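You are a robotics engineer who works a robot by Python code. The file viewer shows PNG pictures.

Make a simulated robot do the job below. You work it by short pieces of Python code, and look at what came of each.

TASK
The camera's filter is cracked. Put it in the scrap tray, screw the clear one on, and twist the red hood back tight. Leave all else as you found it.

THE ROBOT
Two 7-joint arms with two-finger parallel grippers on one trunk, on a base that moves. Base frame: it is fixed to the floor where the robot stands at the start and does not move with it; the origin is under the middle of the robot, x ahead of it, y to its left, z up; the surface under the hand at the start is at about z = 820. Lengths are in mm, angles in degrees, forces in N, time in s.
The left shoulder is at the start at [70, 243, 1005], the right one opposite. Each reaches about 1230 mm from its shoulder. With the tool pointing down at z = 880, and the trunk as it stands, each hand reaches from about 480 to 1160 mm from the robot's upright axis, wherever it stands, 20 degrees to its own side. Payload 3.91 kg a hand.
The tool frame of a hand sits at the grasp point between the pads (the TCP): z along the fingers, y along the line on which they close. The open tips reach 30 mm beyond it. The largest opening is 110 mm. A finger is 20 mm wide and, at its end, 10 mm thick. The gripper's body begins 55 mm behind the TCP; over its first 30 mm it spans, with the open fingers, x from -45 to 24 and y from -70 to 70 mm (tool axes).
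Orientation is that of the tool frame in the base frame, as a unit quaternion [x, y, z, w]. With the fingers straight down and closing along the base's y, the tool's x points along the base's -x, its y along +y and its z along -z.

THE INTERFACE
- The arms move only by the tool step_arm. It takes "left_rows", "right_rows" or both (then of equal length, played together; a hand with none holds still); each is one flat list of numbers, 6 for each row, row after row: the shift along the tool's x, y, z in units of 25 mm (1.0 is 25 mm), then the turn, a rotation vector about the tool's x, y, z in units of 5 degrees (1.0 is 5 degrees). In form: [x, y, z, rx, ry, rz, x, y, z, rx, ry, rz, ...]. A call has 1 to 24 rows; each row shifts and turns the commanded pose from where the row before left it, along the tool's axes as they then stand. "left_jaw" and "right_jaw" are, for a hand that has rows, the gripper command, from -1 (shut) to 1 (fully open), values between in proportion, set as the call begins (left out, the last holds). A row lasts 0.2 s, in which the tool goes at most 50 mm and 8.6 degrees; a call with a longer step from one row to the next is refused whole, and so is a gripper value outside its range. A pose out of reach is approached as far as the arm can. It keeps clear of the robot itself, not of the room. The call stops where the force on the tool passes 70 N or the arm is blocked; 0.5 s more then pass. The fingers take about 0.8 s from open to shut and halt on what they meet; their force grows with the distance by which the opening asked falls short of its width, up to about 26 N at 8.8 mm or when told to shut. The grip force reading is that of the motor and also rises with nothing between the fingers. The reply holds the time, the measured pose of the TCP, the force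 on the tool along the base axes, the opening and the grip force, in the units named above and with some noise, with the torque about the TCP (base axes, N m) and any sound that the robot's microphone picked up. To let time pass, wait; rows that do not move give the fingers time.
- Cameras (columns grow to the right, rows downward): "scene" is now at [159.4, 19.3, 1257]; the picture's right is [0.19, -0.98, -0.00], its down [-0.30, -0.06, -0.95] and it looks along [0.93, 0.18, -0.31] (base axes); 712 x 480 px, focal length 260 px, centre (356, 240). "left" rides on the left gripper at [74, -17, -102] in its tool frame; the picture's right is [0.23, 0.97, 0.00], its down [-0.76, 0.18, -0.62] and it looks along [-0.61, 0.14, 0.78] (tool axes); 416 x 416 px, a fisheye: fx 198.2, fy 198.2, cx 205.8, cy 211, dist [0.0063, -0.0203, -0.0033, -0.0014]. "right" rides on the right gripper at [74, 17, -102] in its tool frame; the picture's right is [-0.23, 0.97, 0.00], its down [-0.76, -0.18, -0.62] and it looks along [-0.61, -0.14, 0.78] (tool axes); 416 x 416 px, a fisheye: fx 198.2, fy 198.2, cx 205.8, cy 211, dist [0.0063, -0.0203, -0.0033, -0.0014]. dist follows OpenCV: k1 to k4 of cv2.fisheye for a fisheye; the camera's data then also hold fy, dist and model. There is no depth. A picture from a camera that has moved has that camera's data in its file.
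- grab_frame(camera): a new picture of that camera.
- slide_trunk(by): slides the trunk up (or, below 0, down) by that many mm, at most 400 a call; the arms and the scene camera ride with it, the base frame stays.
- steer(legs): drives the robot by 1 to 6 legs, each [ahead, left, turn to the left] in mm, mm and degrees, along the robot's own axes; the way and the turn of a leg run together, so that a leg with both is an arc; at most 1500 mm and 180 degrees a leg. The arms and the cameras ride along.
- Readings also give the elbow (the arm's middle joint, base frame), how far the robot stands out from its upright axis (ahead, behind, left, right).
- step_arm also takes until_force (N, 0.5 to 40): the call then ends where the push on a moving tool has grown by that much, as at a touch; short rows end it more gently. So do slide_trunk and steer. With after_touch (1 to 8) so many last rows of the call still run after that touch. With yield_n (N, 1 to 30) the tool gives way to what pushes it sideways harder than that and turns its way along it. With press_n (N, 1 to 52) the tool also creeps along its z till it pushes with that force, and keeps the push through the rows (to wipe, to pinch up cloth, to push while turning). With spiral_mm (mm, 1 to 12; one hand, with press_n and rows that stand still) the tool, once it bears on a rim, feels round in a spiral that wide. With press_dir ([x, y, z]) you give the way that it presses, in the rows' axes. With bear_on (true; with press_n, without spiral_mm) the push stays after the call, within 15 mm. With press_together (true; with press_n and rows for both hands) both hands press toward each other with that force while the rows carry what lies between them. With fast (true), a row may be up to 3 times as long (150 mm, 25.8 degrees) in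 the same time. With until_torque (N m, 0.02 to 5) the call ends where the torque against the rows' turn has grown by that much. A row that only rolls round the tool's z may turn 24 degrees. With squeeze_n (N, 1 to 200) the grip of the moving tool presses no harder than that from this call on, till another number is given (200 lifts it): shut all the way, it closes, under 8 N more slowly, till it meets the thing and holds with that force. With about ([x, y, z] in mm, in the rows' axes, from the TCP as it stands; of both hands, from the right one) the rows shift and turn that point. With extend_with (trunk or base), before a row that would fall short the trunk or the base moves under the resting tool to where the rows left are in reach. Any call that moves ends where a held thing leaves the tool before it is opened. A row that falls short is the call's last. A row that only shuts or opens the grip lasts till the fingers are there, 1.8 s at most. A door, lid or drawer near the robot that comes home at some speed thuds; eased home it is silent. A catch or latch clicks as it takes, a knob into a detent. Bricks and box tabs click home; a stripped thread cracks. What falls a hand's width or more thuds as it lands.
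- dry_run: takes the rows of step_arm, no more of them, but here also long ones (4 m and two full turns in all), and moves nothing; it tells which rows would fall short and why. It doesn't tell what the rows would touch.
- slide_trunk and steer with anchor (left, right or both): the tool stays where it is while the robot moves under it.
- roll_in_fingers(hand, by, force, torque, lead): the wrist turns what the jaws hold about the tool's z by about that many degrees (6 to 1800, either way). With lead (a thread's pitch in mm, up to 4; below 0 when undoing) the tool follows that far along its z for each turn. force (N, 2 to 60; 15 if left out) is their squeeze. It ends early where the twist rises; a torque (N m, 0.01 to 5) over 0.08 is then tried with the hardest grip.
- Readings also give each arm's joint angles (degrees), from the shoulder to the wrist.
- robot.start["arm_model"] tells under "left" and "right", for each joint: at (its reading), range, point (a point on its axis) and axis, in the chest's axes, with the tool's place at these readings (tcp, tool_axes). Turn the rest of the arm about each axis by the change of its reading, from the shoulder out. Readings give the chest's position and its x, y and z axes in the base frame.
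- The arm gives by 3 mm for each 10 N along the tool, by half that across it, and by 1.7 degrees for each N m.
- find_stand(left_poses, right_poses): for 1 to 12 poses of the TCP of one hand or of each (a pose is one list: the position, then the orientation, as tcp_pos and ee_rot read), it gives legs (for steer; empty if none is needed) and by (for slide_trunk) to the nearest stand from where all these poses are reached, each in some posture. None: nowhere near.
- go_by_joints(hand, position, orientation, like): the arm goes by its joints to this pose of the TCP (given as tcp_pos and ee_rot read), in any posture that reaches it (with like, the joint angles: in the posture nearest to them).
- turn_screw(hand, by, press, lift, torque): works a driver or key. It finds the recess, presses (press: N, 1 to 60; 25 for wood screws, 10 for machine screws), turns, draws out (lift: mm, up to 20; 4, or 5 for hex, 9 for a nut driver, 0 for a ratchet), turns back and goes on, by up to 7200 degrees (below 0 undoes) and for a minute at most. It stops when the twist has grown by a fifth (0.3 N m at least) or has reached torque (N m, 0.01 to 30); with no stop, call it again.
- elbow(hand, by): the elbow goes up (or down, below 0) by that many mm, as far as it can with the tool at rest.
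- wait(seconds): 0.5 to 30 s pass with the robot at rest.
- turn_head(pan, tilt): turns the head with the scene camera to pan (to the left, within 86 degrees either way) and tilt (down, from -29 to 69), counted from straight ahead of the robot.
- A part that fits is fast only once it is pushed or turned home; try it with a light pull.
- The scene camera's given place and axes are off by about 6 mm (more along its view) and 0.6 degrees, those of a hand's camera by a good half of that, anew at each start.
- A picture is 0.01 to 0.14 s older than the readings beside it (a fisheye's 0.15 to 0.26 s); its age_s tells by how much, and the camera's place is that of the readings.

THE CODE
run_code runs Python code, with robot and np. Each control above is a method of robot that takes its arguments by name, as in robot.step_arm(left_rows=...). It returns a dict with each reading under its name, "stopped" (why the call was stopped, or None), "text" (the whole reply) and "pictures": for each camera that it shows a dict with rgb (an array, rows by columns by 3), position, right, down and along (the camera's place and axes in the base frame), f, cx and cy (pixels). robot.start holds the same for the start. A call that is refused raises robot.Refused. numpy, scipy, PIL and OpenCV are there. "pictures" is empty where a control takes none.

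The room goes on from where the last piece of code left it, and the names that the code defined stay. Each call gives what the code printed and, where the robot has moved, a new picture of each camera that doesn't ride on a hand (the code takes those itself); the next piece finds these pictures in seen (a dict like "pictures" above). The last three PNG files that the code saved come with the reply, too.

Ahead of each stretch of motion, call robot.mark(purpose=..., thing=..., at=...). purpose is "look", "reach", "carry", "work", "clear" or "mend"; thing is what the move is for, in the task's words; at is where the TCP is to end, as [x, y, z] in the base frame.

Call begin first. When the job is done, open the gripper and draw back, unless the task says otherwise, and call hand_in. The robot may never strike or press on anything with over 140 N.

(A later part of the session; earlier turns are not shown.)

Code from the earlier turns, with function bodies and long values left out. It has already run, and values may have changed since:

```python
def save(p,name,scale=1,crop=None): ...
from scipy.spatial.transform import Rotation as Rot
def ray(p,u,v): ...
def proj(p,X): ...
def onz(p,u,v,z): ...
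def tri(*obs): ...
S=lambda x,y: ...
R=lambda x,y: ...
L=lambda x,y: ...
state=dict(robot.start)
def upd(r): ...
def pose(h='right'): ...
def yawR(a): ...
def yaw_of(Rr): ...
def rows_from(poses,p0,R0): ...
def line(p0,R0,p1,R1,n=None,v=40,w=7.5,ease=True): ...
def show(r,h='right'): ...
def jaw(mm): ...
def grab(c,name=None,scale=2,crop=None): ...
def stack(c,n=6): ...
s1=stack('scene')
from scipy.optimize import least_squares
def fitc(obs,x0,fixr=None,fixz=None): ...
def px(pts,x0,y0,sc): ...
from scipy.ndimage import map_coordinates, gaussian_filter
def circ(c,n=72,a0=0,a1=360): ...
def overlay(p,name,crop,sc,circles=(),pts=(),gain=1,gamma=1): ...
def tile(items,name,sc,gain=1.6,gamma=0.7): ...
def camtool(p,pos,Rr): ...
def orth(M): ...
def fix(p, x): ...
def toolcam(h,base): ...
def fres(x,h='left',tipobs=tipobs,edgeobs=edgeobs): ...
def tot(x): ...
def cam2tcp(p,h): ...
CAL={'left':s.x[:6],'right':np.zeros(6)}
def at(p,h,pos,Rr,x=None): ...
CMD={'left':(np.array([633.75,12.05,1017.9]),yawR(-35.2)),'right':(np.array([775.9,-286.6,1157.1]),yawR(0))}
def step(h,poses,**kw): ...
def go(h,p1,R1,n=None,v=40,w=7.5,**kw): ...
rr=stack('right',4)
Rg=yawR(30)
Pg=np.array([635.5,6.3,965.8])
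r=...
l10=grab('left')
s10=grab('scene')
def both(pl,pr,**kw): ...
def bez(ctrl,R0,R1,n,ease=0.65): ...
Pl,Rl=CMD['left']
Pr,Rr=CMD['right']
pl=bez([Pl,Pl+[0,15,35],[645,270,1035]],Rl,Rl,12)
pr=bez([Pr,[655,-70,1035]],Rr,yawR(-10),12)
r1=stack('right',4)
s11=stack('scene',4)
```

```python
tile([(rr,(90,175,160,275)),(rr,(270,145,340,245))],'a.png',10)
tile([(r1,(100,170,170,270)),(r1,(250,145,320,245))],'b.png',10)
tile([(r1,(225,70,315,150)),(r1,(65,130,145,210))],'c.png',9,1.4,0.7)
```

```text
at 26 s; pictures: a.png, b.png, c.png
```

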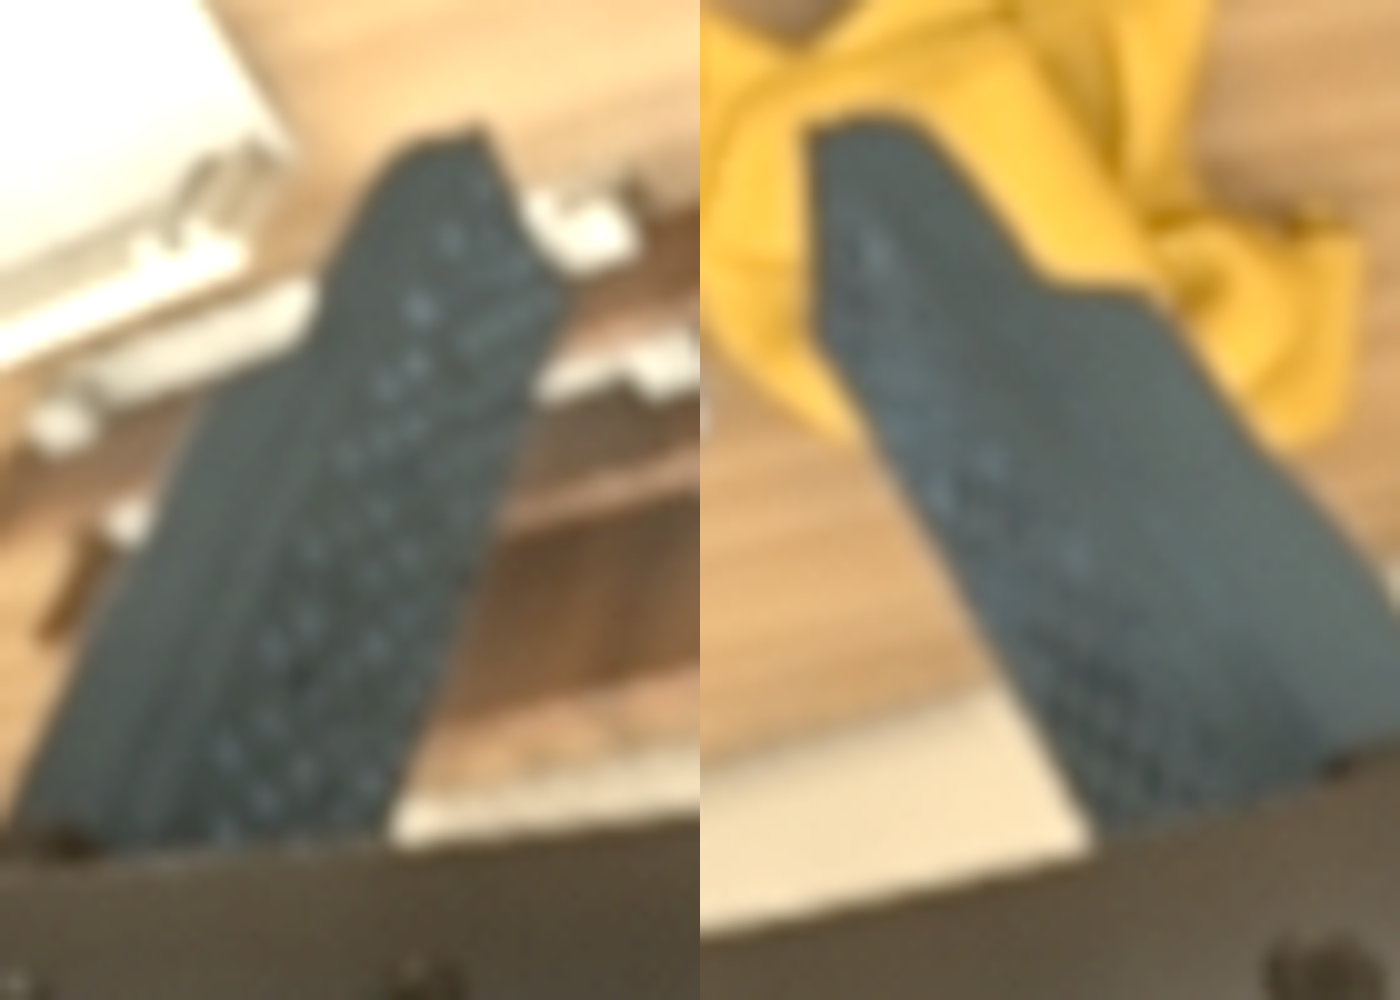

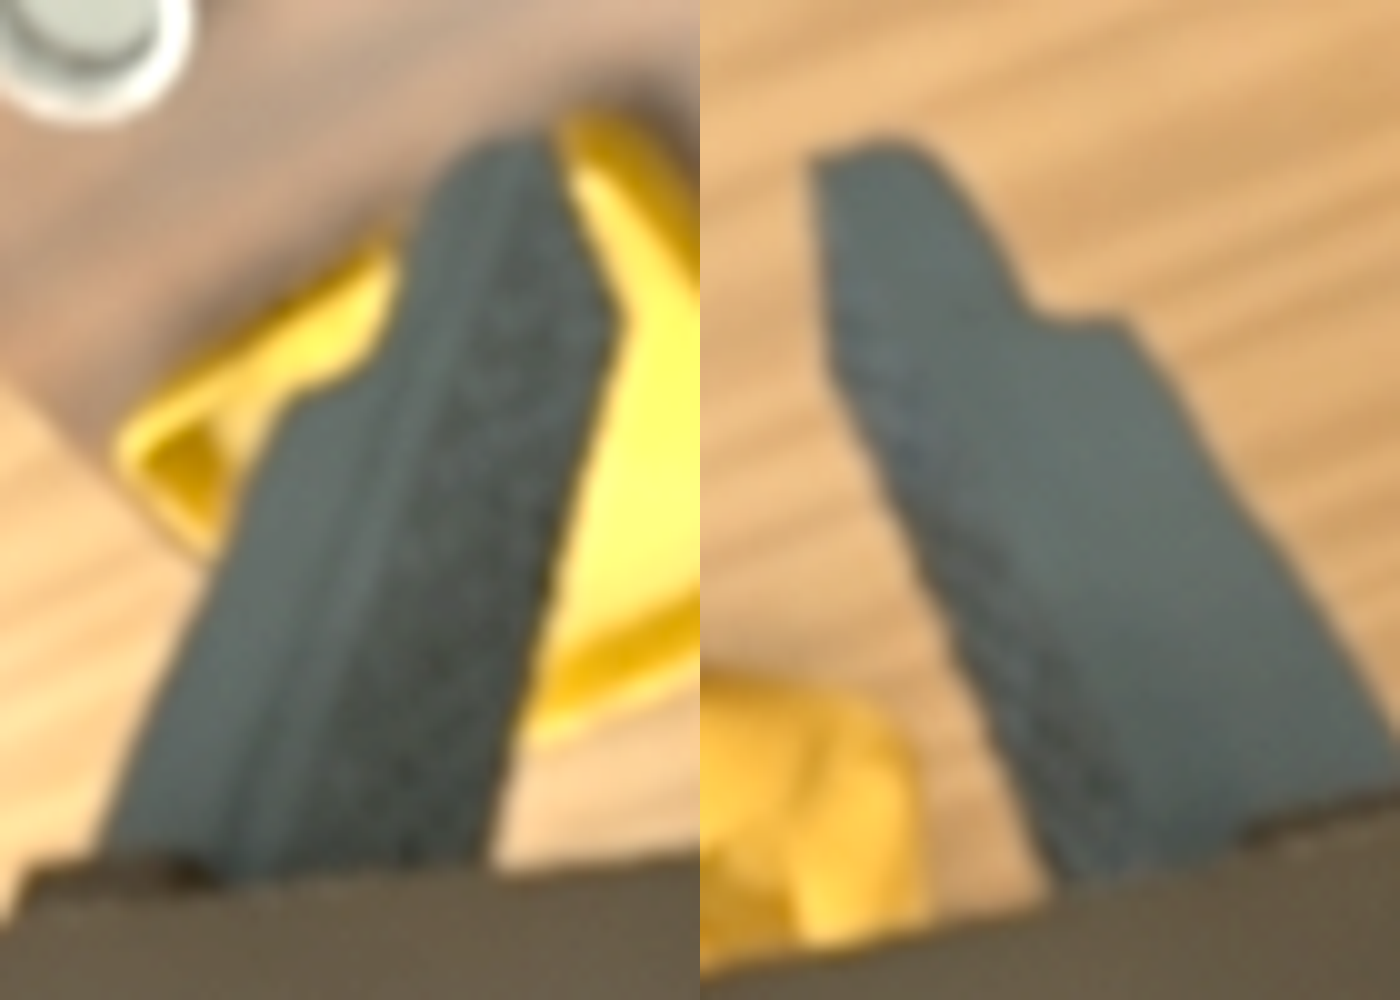

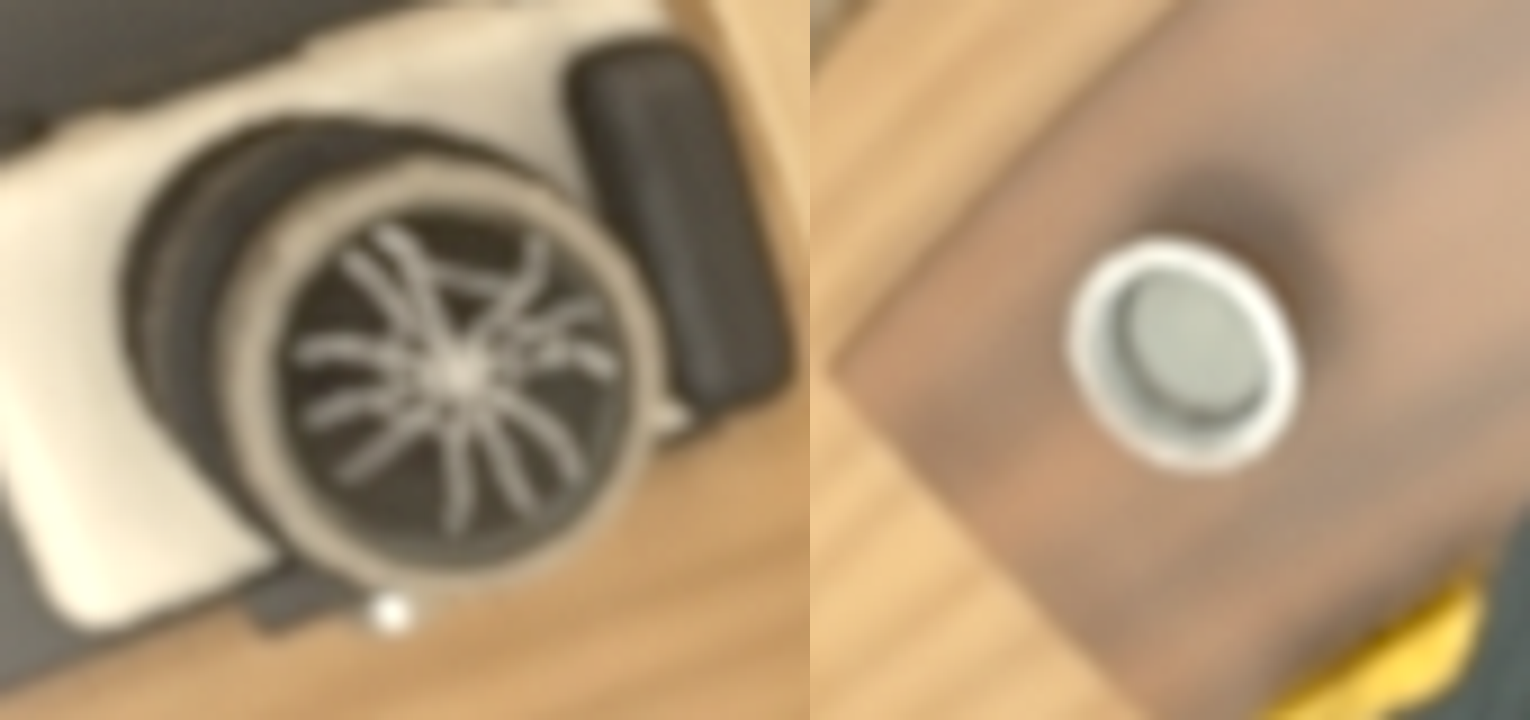

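```python
tipR=[(110,-1,1,px([(480,122)],90,175,10)[0]),(110,-1,-1,px([(573,300)],90,175,10)[0]),(110,1,1,px([(103,127)],270,145,10)[0]),(110,1,-1,px([(110,335)],270,145,10)[0]),
(79.9,-1,1,px([(548,124)],100,170,10)[0]),(79.9,-1,-1,px([(628,315)],100,170,10)[0]),(79.9,1,1,px([(106,156)],250,145,10)[0]),(79.9,1,-1,px([(128,375)],250,145,10)[0])]
edgeR=[(110,-1,px([(388,830)],90,175,10)[0]),(110,1,px([(395,845)],270,145,10)[0]),(79.9,-1,px([(492,865)],100,170,10)[0]),(79.9,1,px([(355,895)],250,145,10)[0])]
def tot2(x):
    g=x[12:15]
    return np.array(fres(np.r_[x[:6],g])+fres(np.r_[x[6:12],g],'right',tipR,edgeR)+list(x[:3]/3)+list(x[3:6]/0.35)+list(x[6:9]/3)+list(x[9:12]/0.35)+[g[0]/1.5,(g[1]-10)/0.5,(g[2]-30)/1.0])
s=least_squares(tot2,np.r_[np.zeros(12),0,10,30.]); print(s.x,np.abs(s.fun).max()); CAL['right']=s.x[6:12]
Pr1=(np.array(state['right_tcp_pos'])+cam2tcp(r1,'right')[0]+CMD['right'][0])/3; print(Pr1,cam2tcp(r1,'right')[0])
Rr1=Rot.from_rotvec([0,0.002,0])*yawR(-10)
q1=at(r1,'right',Pr1,Rr1)
F1=px([(666,380),(640,470),(570,550),(470,588),(360,570),(280,500),(240,390),(262,290),(340,205),(450,172),(560,205),(635,285)],225,70,9)
for r_ in (24,24.5,25,25.5): print(fitc([(q1,F1)],[635,7,950,25],fixr=r_))
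N1=px([(1067-810,340),(1090-810,270),(1160-810,234),(1240-810,265),(1290-810,335),(1303-810,395),(1275-810,450),(1205-810,474),(1130-810,450),(1083-810,397)],65,130,9)
N0=px([(872-700,355),(905-700,255),(990-700,200),(1070-700,193),(1160-700,207),(1235-700,280),(1258-700,355),(1225-700,440),(1150-700,505),(1070-700,517),(980-700,500),(900-700,435)],181,23,14)
q0=at(rr,'right',np.array([775.9,-286.6,1157.1]),yawR(0))
print(fitc([(q1,N1),(q0,N0)],[640,-251,848,25]))
```

```text
[-1.33  0.31  4.99 -0.13 -0.22  0.02 -2.39 -0.51  0.11 -0.23  0.19  0.19  1.19  9.44 29.54] 1.6634368564983204
[ 654.01  -70.6  1035.01] [ 653.43  -71.99 1034.93]
(array([637.02,   7.33, 948.28,  24.  ]), 0.29)
(array([638.14,   8.38, 944.35,  24.5 ]), 0.29)
(array([639.27,   9.43, 940.43,  25.  ]), 0.29)
(array([640.39,  10.48, 936.5 ,  25.5 ]), 0.29)
(array([ 640.55, -254.33,  851.66,   25.86]), 0.2)
at 26 s; pictures: none, as the robot has not moved
```

```python
CMD['right']=(Pr1,CMD['right'][1])
Pr,Rr=CMD['right']
step('right',bez([Pr,[640,-5,1025],[636,7,995]],Rr,yawR(-40),7),right_jaw=jaw(66))
r2=stack('right',4); s12=stack('scene',3)
Pr2=(np.array(state['right_tcp_pos'])+cam2tcp(r2,'right')[0]+CMD['right'][0])/3; print(Pr2,cam2tcp(r2,'right')[0])
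q2=at(r2,'right',Pr2,yawR(-40))
overlay(q2,'a.png',(150,100,290,240),7,[[636.3,7,950,23.8]],gain=1.4,gamma=0.7)
```

```text
t 28.3 stopped None | pos [636.4   8.4 996.6] yaw -40.0 z-axis [-0.005, -0.002, -1.0] F [0.9, 0.2, -0.5] T [0.0, -0.02, 0.02] open 66.0 gf 0.1 q [115.9, 30.0, -98.4, 112.9, -67.9, 86.0, -59.5]
   > right joints allow a turn about the tool's z of: [260.0, -110.0]
[636.52   7.49 995.37] [637.15   7.06 994.51]
at 28 s; pictures: scene, a.png
```

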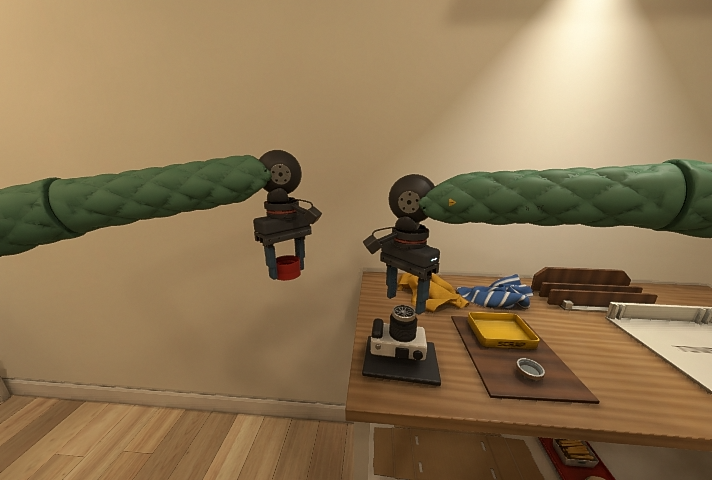

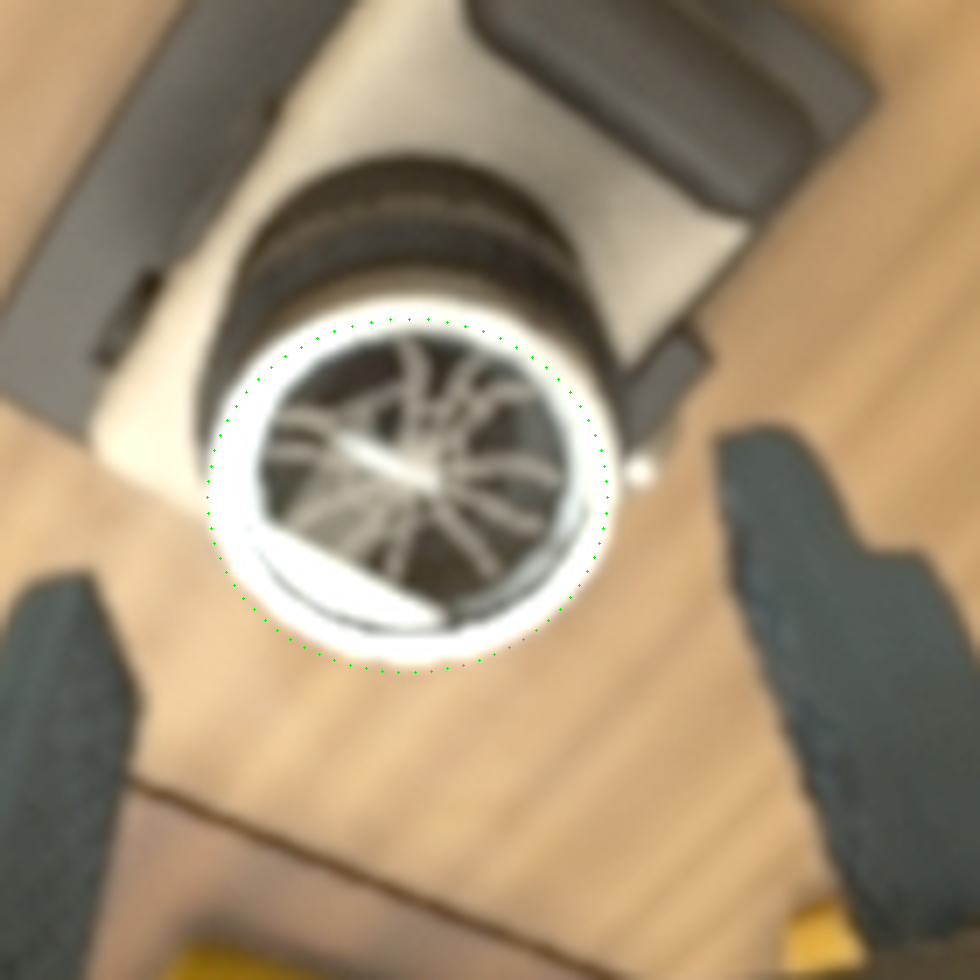

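```python
def ridge(p,c,w=3.5,n=48,chan=None):
    g=p['rgb'].astype(float).mean(2) if chan is None else chan
    pts=[]
    for a in np.linspace(0,2*np.pi,n,endpoint=False):
        rs=np.linspace(c[3]-w,c[3]+w,57); uv=proj(p,np.stack([c[0]+rs*np.cos(a),c[1]+rs*np.sin(a),c[2]+0*rs],1))
        v=map_coordinates(g,[uv[:,1],uv[:,0]],order=3); i=v.argmax()
        lo=max(v[:i+1].min(),v[i:].min())
        if v[i]-lo<12: continue
        th=lo+0.5*(v[i]-lo); a0=i;b0=i
        while a0>0 and v[a0-1]>th:a0-=1
        while b0<56 and v[b0+1]>th:b0+=1
        pts.append(tuple((uv[a0]+uv[b0])/2))
    return pts
Rr2=Rot.from_rotvec([-0.001,0.003,0])*yawR(-40); q2=at(r2,'right',Pr2,Rr2)
m2=ridge(q2,[635,8,950,22.3],4.5); m1=ridge(q1,[636.5,7,950,22.3],4.5); print(len(m1),len(m2))
print(fitc([(q1,m1),(q2,m2)],[636,7,950,22]))
for z in (946,948,950,952): print(fitc([(q1,m1)],[636,7,950,22],fixz=z),fitc([(q2,m2)],[636,7,950,22],fixz=z))
print(tri((q1,*px([(458,372)],225,70,9)[0]),(q2,*px([(415,472)],150,100,7)[0])))
c,e=fitc([(q1,m1),(q2,m2)],[636,7,950,22])
overlay(q2,'a.png',(165,110,255,210),10,[c,[c[0],c[1],c[2]-10,24],[c[0],c[1],929,30]],gain=1.0,gamma=0.7)
```

```text
36 48
(array([637.1 ,   7.35, 946.32,  22.91]), 0.46)
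(array([637.93,   7.56, 946.  ,  23.37]), 0.26) (array([637.01,   7.2 , 946.  ,  22.88]), 0.35)
(array([637.36,   7.03, 948.  ,  23.13]), 0.26) (array([636.38,   7.99, 948.  ,  22.58]), 0.35)
(array([636.78,   6.5 , 950.  ,  22.88]), 0.26) (array([635.74,   8.78, 950.  ,  22.27]), 0.35)
(array([636.21,   5.97, 952.  ,  22.64]), 0.26) (array([635.1 ,   9.57, 952.  ,  21.97]), 0.35)
(array([636.39,   8.82, 943.85]), [0.4, 0.4])
at 28 s; pictures: a.png
```

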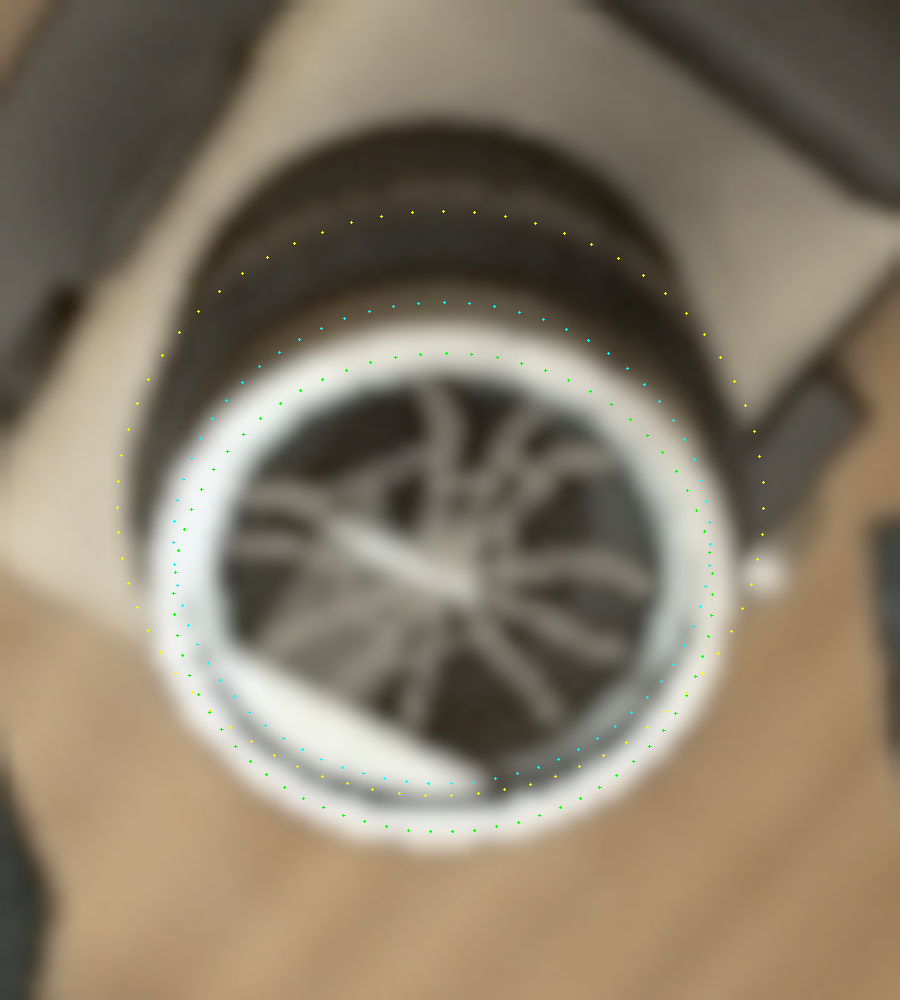

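```python
def onx(p,u,v,x):
    o,d=ray(p,u,v); return o+d*(x-o[0])/d[0]
print(onx(s1,*px([(482,186)],355,285,10)[0],636),onx(s11,*px([(347,257)],375,290,12)[0],636),onx(s11,*px([(355,337)],375,290,12)[0],611),onx(s11,*px([(355,384)],375,290,12)[0],611))
CMD['right']=(Pr2,yawR(-40))
robot.mark(purpose='reach',thing='cracked filter',at=[636.8,7.5,968.5])
go('right',[636.8,7.5,968.5],yawR(-40),n=4,right_jaw=jaw(62))
r3=stack('right',3); s13=stack('scene',3)
P3r=CMD['right'][0]; q3=at(r3,'right',P3r,yawR(-40)); print(cam2tcp(r3,'right')[0])
m3=ridge(q3,[636.8,7.5,947,22.8],4.5); print(len(m3))
for r_ in (22.4,22.9,23.4):
    c,e=fitc([(q3,m3)],[636,7,950,22],fixr=r_); print(c,e,yawR(-40).inv().apply(c[:3]-P3r))
c,e=fitc([(q3,m3)],[636,7,950,22],fixr=22.9)
overlay(q3,'a.png',(140,110,290,240),7,[c],gain=1.2,gamma=0.7)
tile([(s13,(375,280,435,350))],'b.png',12,1.5,0.7)
```

```text
[636.    12.02 970.98] [636.    11.74 952.48] [611.    10.07 953.5 ] [611.     9.57 944.52]
t 29.5 stopped None | pos [634.4   5.7 969.1] yaw -40.0 z-axis [-0.005, -0.002, -1.0] F [-0.3, -1.1, -1.0] T [-0.02, -0.01, 0.03] open 62.0 gf 0.0 q [114.2, 30.2, -99.2, 114.1, -69.9, 84.7, -58.7]
   > right joints allow a turn about the tool's z of: [260.0, -110.0]
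[635.28   5.49 968.75]
47
[636.25   8.63 950.02  22.4 ] 0.77 [ 1.14  0.51 18.48]
[637.31   7.33 947.34  22.9 ] 0.77 [-0.5   0.2  21.16]
[638.37   6.03 944.66  23.4 ] 0.77 [-2.15 -0.12 23.84]
at 30 s; pictures: scene, a.png, b.png
```

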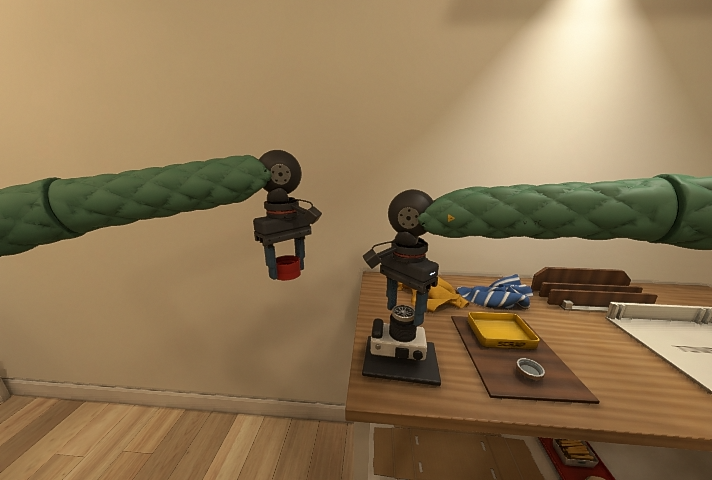

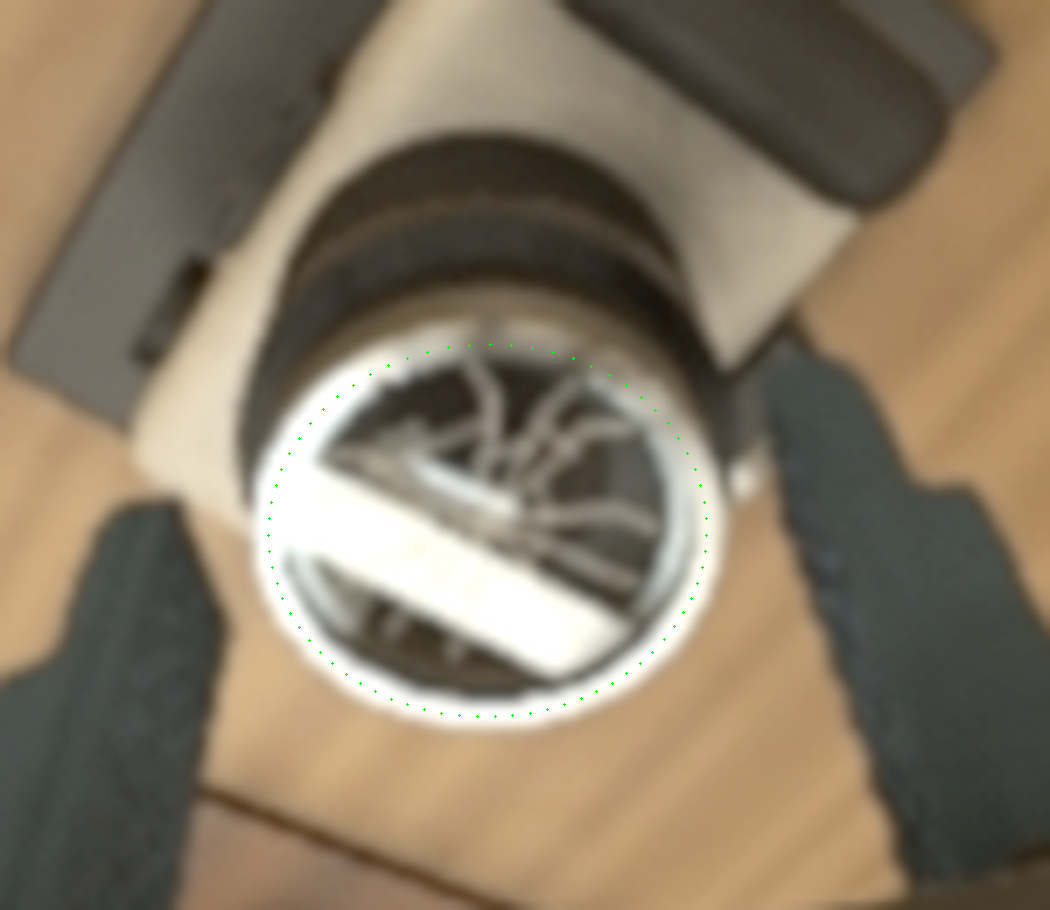

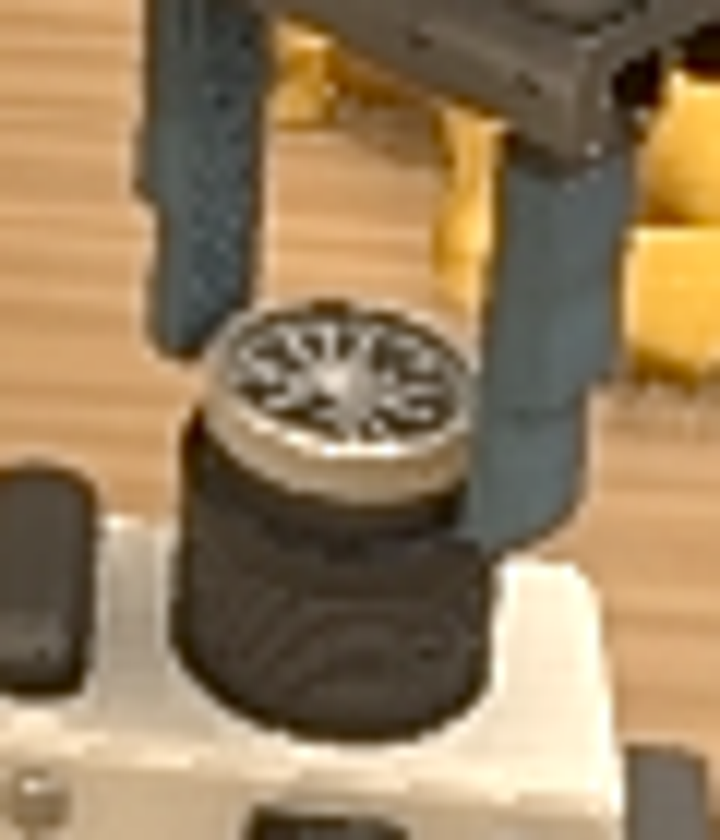

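```python
robot.mark(purpose='work',thing='cracked filter',at=[636.5,8,969])
Pf=P3r+yawR(-40).apply([0.6,0.3,0])
step('right',[(Pf,yawR(-40))]*4,right_jaw=-1)
r4=stack('right',2)
r=step('right',[(Pf,yawR(-40+a)) for a in (3,8,16,28,42,56,70,82,90)],until_torque=1.0)
r5=stack('right',2); s14=stack('scene',2)
tile([(r4,(140,110,290,240)),(r5,(140,110,290,240))],'a.png',5,1.2,0.7)
tile([(s14,(355,280,455,395))],'b.png',8,1.5,0.7)
```

```text
t 30.9 stopped None | pos [636.8   7.9 968.9] yaw -39.9 z-axis [0.001, -0.004, -1.0] F [3.5, 1.3, 1.5] T [0.01, 0.0, 0.03] open 48.2 gf 25.6 q [114.2, 30.0, -99.2, 114.1, -70.2, 84.7, -58.6]
   > right joints allow a turn about the tool's z of: [260.0, -110.0]
t 33.5 stopped None | pos [636.1   7.  970.8] yaw 49.5 z-axis [0.0, 0.0, -1.0] F [-0.5, -2.3, 3.9] T [-0.02, -0.03, -0.15] open 47.6 gf 24.8 q [106.7, 30.7, -90.5, 114.1, -74.1, 91.3, -145.9]
   > right joints allow a turn about the tool's z of: [350.0, -20.0]
at 33 s; pictures: scene, a.png, b.png
```

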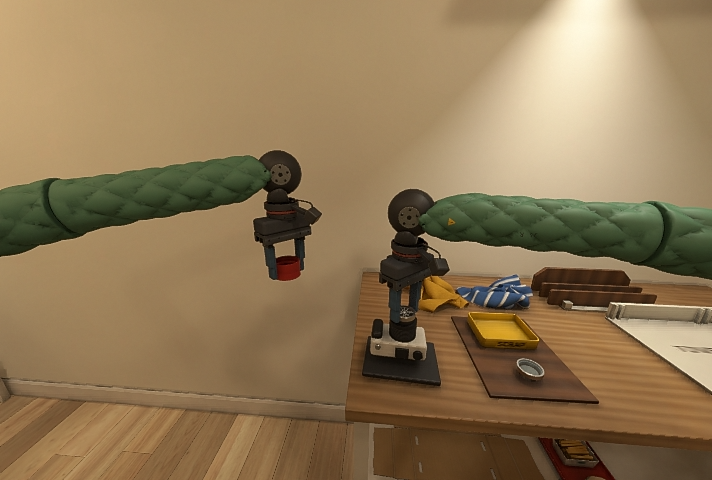

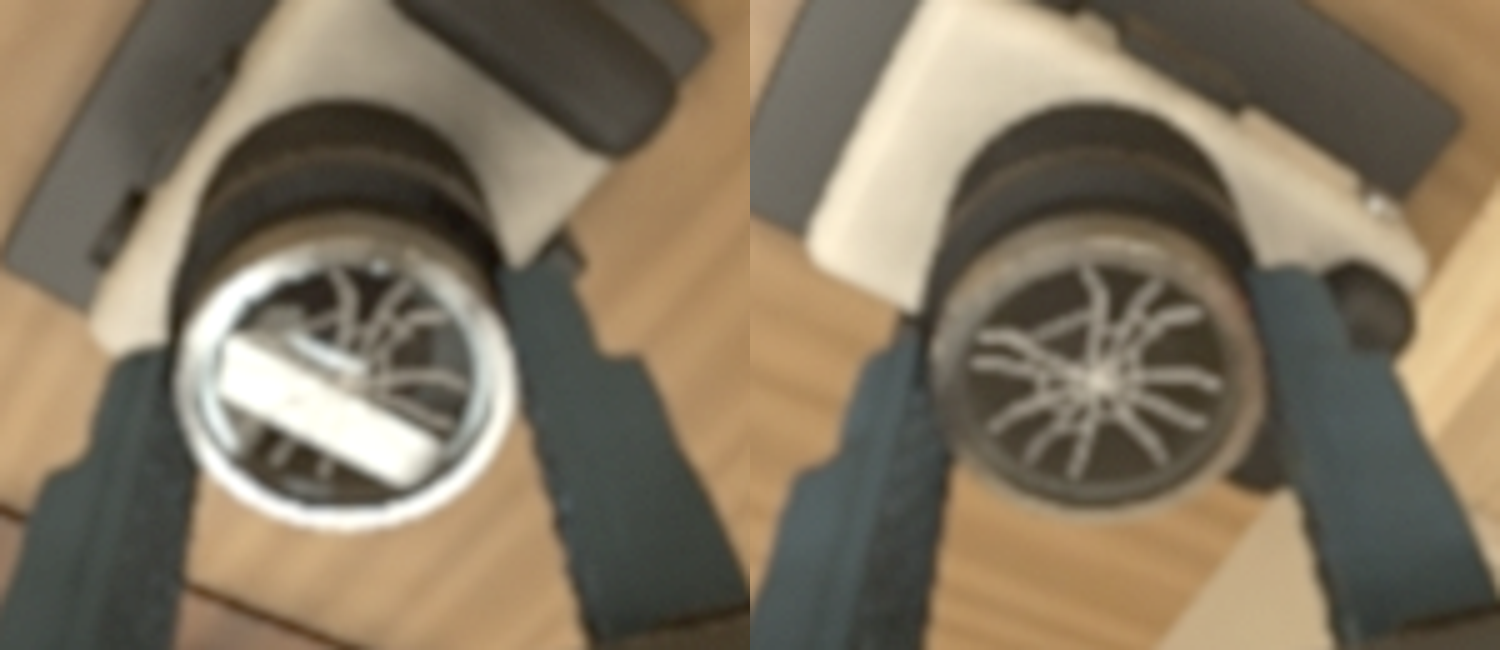

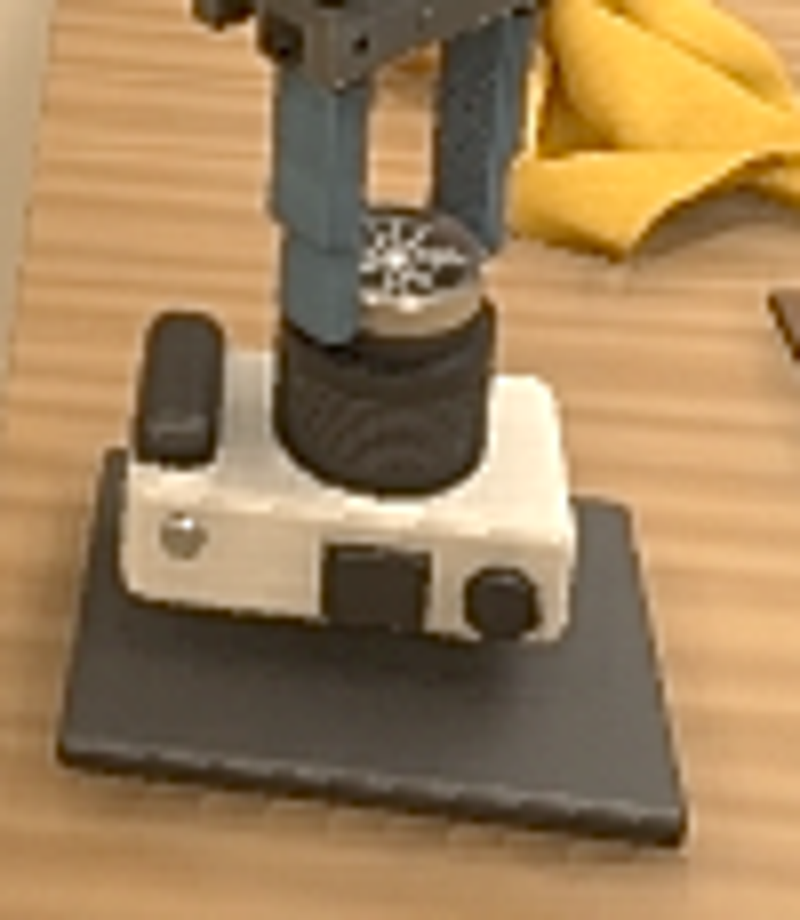

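```python
r=robot.roll_in_fingers(hand='right',by=-900,force=20,torque=0.6,lead=-1.5); upd(r); show(r); print(r['text'])
r6=stack('right',2); s15=stack('scene',2)
tile([(r5,(140,110,290,240)),(r6,(140,110,290,240))],'a.png',5,1.2,0.7)
tile([(s15,(355,280,455,395))],'b.png',8,1.5,0.7)
```

```text
t 88.8 stopped it has come off its thread and is still held | pos [637.5   9.  979.7] yaw 49.5 z-axis [0.0, 0.004, -1.0] F [0.2, 0.5, -1.0] T [-0.02, 0.0, -0.06] open 47.3 gf 17.6 q [96.9, 29.7, -78.3, 113.6, -78.7, 100.9, -143.9]
   > fingers rolled: -720.0
   > strokes: 5
   > stopped: it has come off its thread and is still held
t: 88.8
left_tcp_pos: [648.0, 271.1, 1036.2]
left_ee_rot: [-0.47, 0.883, -0.001, 0.001]
left_force: [0.2, -0.4, 0.2]
left_ft_torque: [0.02, 0.0, 0.0]
left_opening: 57.1
left_grip_force: 26.1
left_joint angles: [116.3, 57.3, -95.1, 116.5, 109.8, -98.5, 116.2]
left_elbow: [360.5, 678.8, 1145.5]
right_tcp_pos: [637.5, 9.0, 979.7]
right_ee_rot: [-0.419, 0.908, 0.002, 0.001]
right_force: [0.2, 0.5, -1.0]
right_ft_torque: [-0.02, 0.0, -0.06]
right_opening: 47.3
right_grip_force: 17.6
right_joint angles: [96.9, 29.7, -78.3, 113.6, -78.7, 100.9, -143.9]
right_elbow: [551.5, -479.6, 1069.4]
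trunk travel left (down, up): [-450.0, 490.0]
robot x, y, heading: [1.2, -1.9, -0.0]
stands out: [708.0, 270.0, 764.0, 559.0]
chest position: [9.4, 2.5, 1001.6]
chest axes: [[1.0, 0.0, -0.0093], [0.0, 1.0, -0.0019], [0.0093, 0.0019, 1.0]]
head pan, tilt: [10.8, 17.3]
fingers rolled: -720.0
strokes: 5
stopped: it has come off its thread and is still held
at 89 s; pictures: scene, a.png, b.png
```

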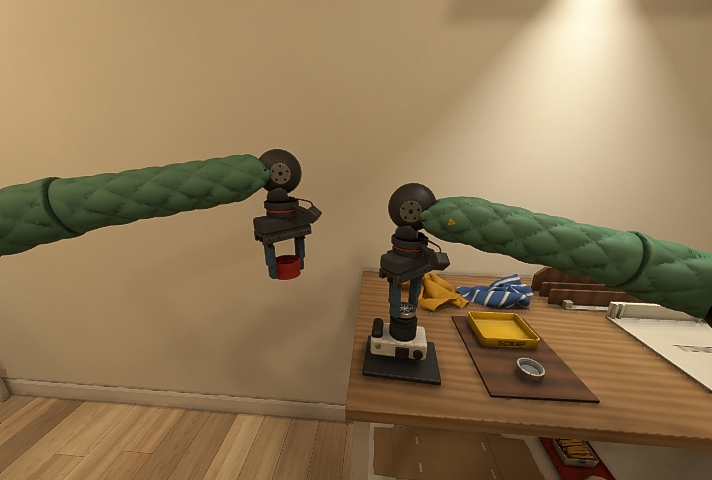

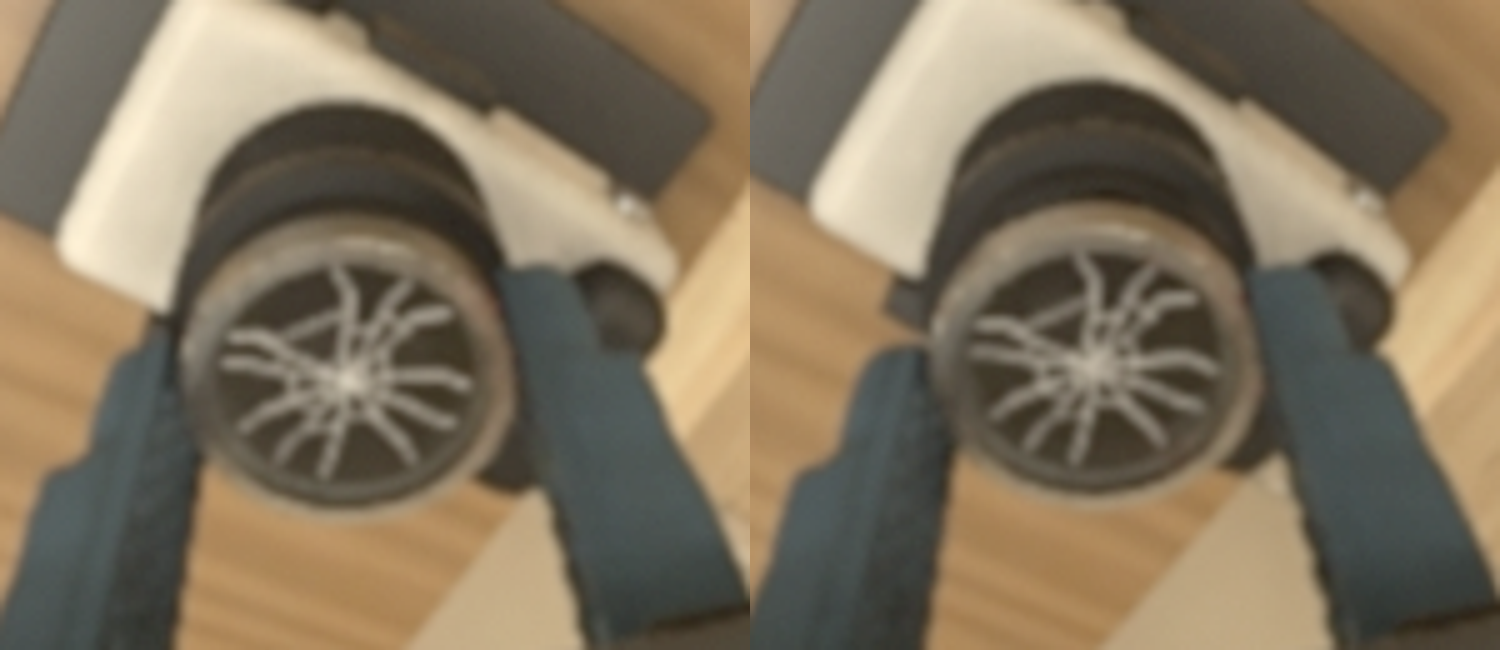

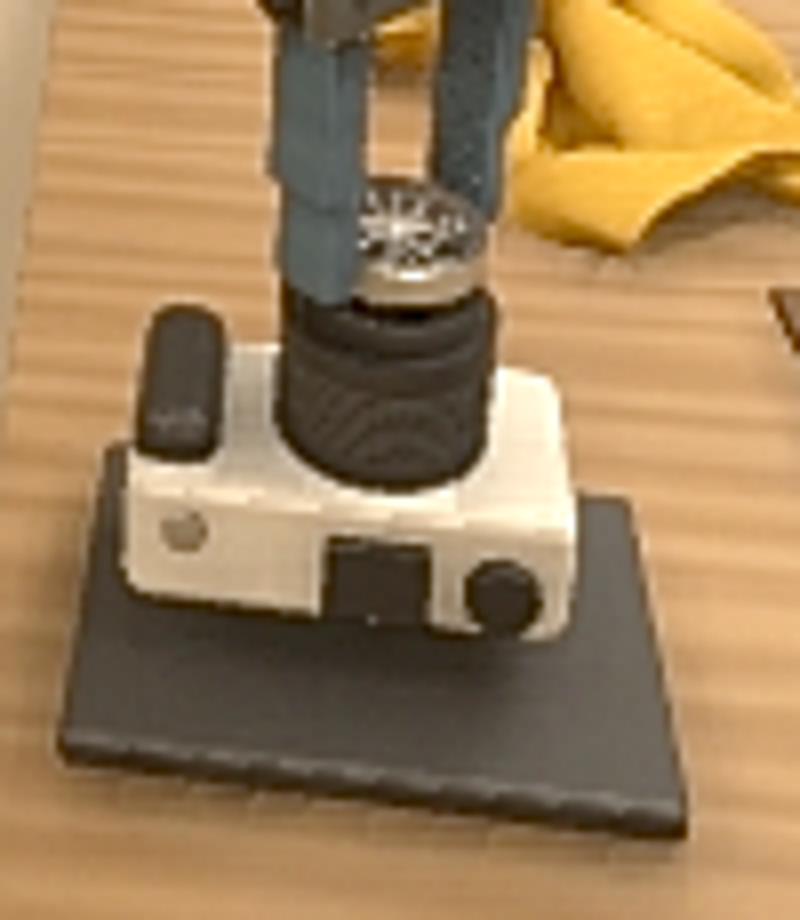

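```python
Pq=(np.array(state['right_tcp_pos'])+cam2tcp(r6,'right')[0])/2; print(Pq)
CMD['right']=(Pq,yawR(49.6))
robot.mark(purpose='carry',thing='cracked filter',at=[768,-233,862])
r=step('right',[(Pq+[0,0,dz],yawR(49.6)) for dz in (4,9,14,19,24)],until_force=6)
r7=stack('right',2); s16=stack('scene',4)
tile([(r7,(140,110,290,240))],'a.png',6,1.2,0.7)
tile([(s16,(375,275,435,345))],'b.png',14,1.8,0.6)
# tray from the right camera
T=[onz(q0,*px([p],170,10,6)[0],856) for p in [(495,378),(120,497),(580,665),(232,775)]]; print(np.array(T),np.mean(T,0))
```

```text
[637.07   8.55 978.59]
t 90.5 stopped None | pos [ 635.2    6.8 1003.8] yaw 49.5 z-axis [-0.002, 0.004, -1.0] F [-0.4, -0.5, -0.1] T [-0.01, -0.02, 0.03] open 47.4 gf 25.6 q [98.3, 29.5, -77.5, 113.0, -77.0, 101.9, -144.0]
   > right joints allow a turn about the tool's z of: [350.0, -30.0]
[[ 707.52 -181.09  856.  ]
 [ 724.47 -307.63  856.  ]
 [ 811.79 -167.95  856.  ]
 [ 829.2  -294.92  856.  ]] [ 768.25 -237.9   856.  ]
at 90 s; pictures: scene, a.png, b.png
```

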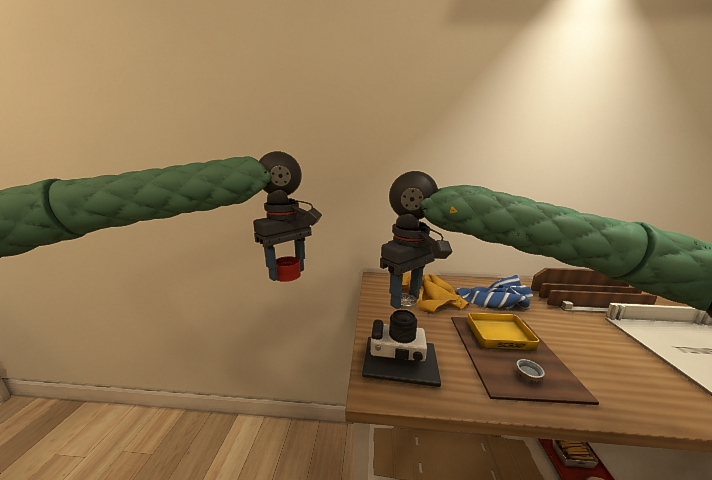

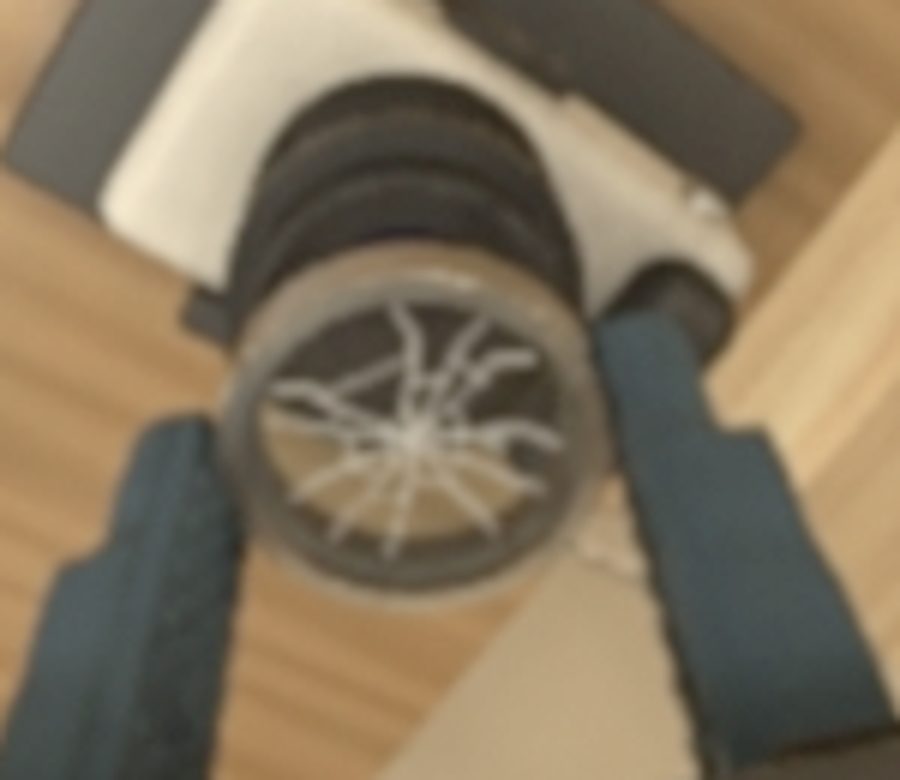

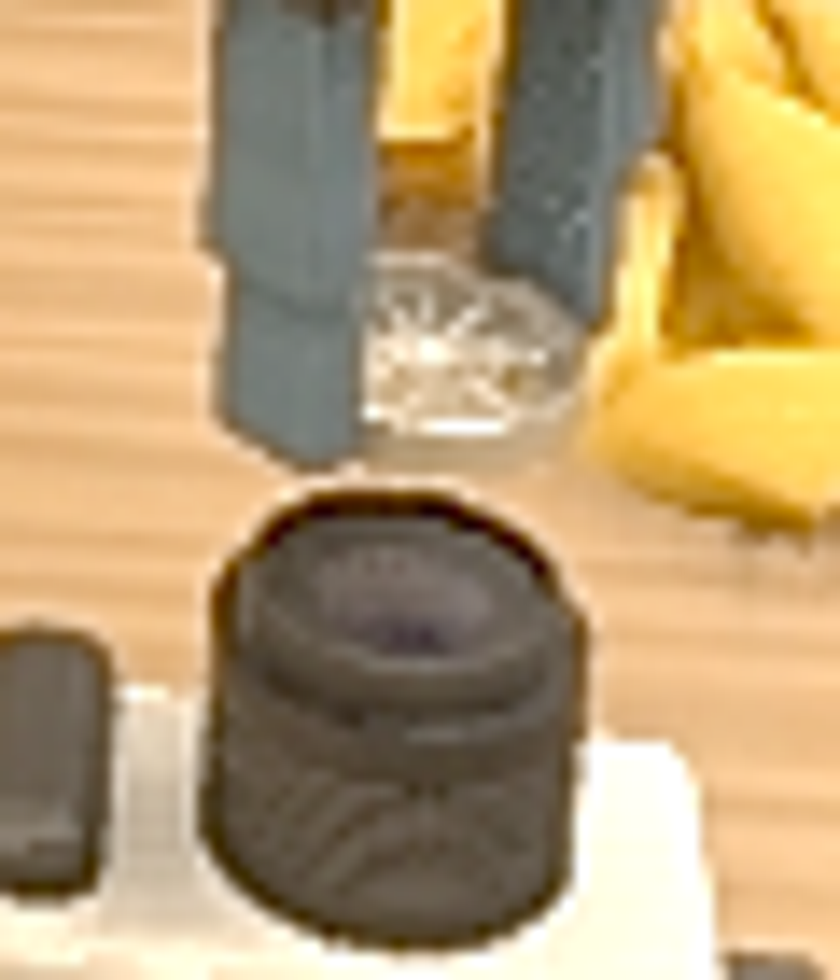

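```python
Pq,Rq=CMD['right']
ps=bez([Pq,Pq+[20,-70,15],[765,-232,1000],[768,-236,886]],Rq,yawR(15),12)
print(robot.dry_run(right_rows=rows_from(ps,Pq,Rq))['text'])
step('right',ps)
r8=stack('right',2); s17=stack('scene',2)
save(r8,'a.png',2.5)
tile([(s17,(455,280,565,400))],'b.png',8,1.3,0.8)
```

```text
every row is in reach
t 93.4 stopped None | pos [ 766.4 -237.1  885.1] yaw 15.1 z-axis [-0.001, 0.008, -1.0] F [-1.0, 0.1, -0.2] T [-0.01, 0.02, 0.0] open 47.4 gf 25.8 q [90.8, 49.3, -82.5, 105.3, -87.5, 97.2, -139.0]
   > right joints allow a turn about the tool's z of: [310.0, -30.0]
at 93 s; pictures: scene, a.png, b.png
```

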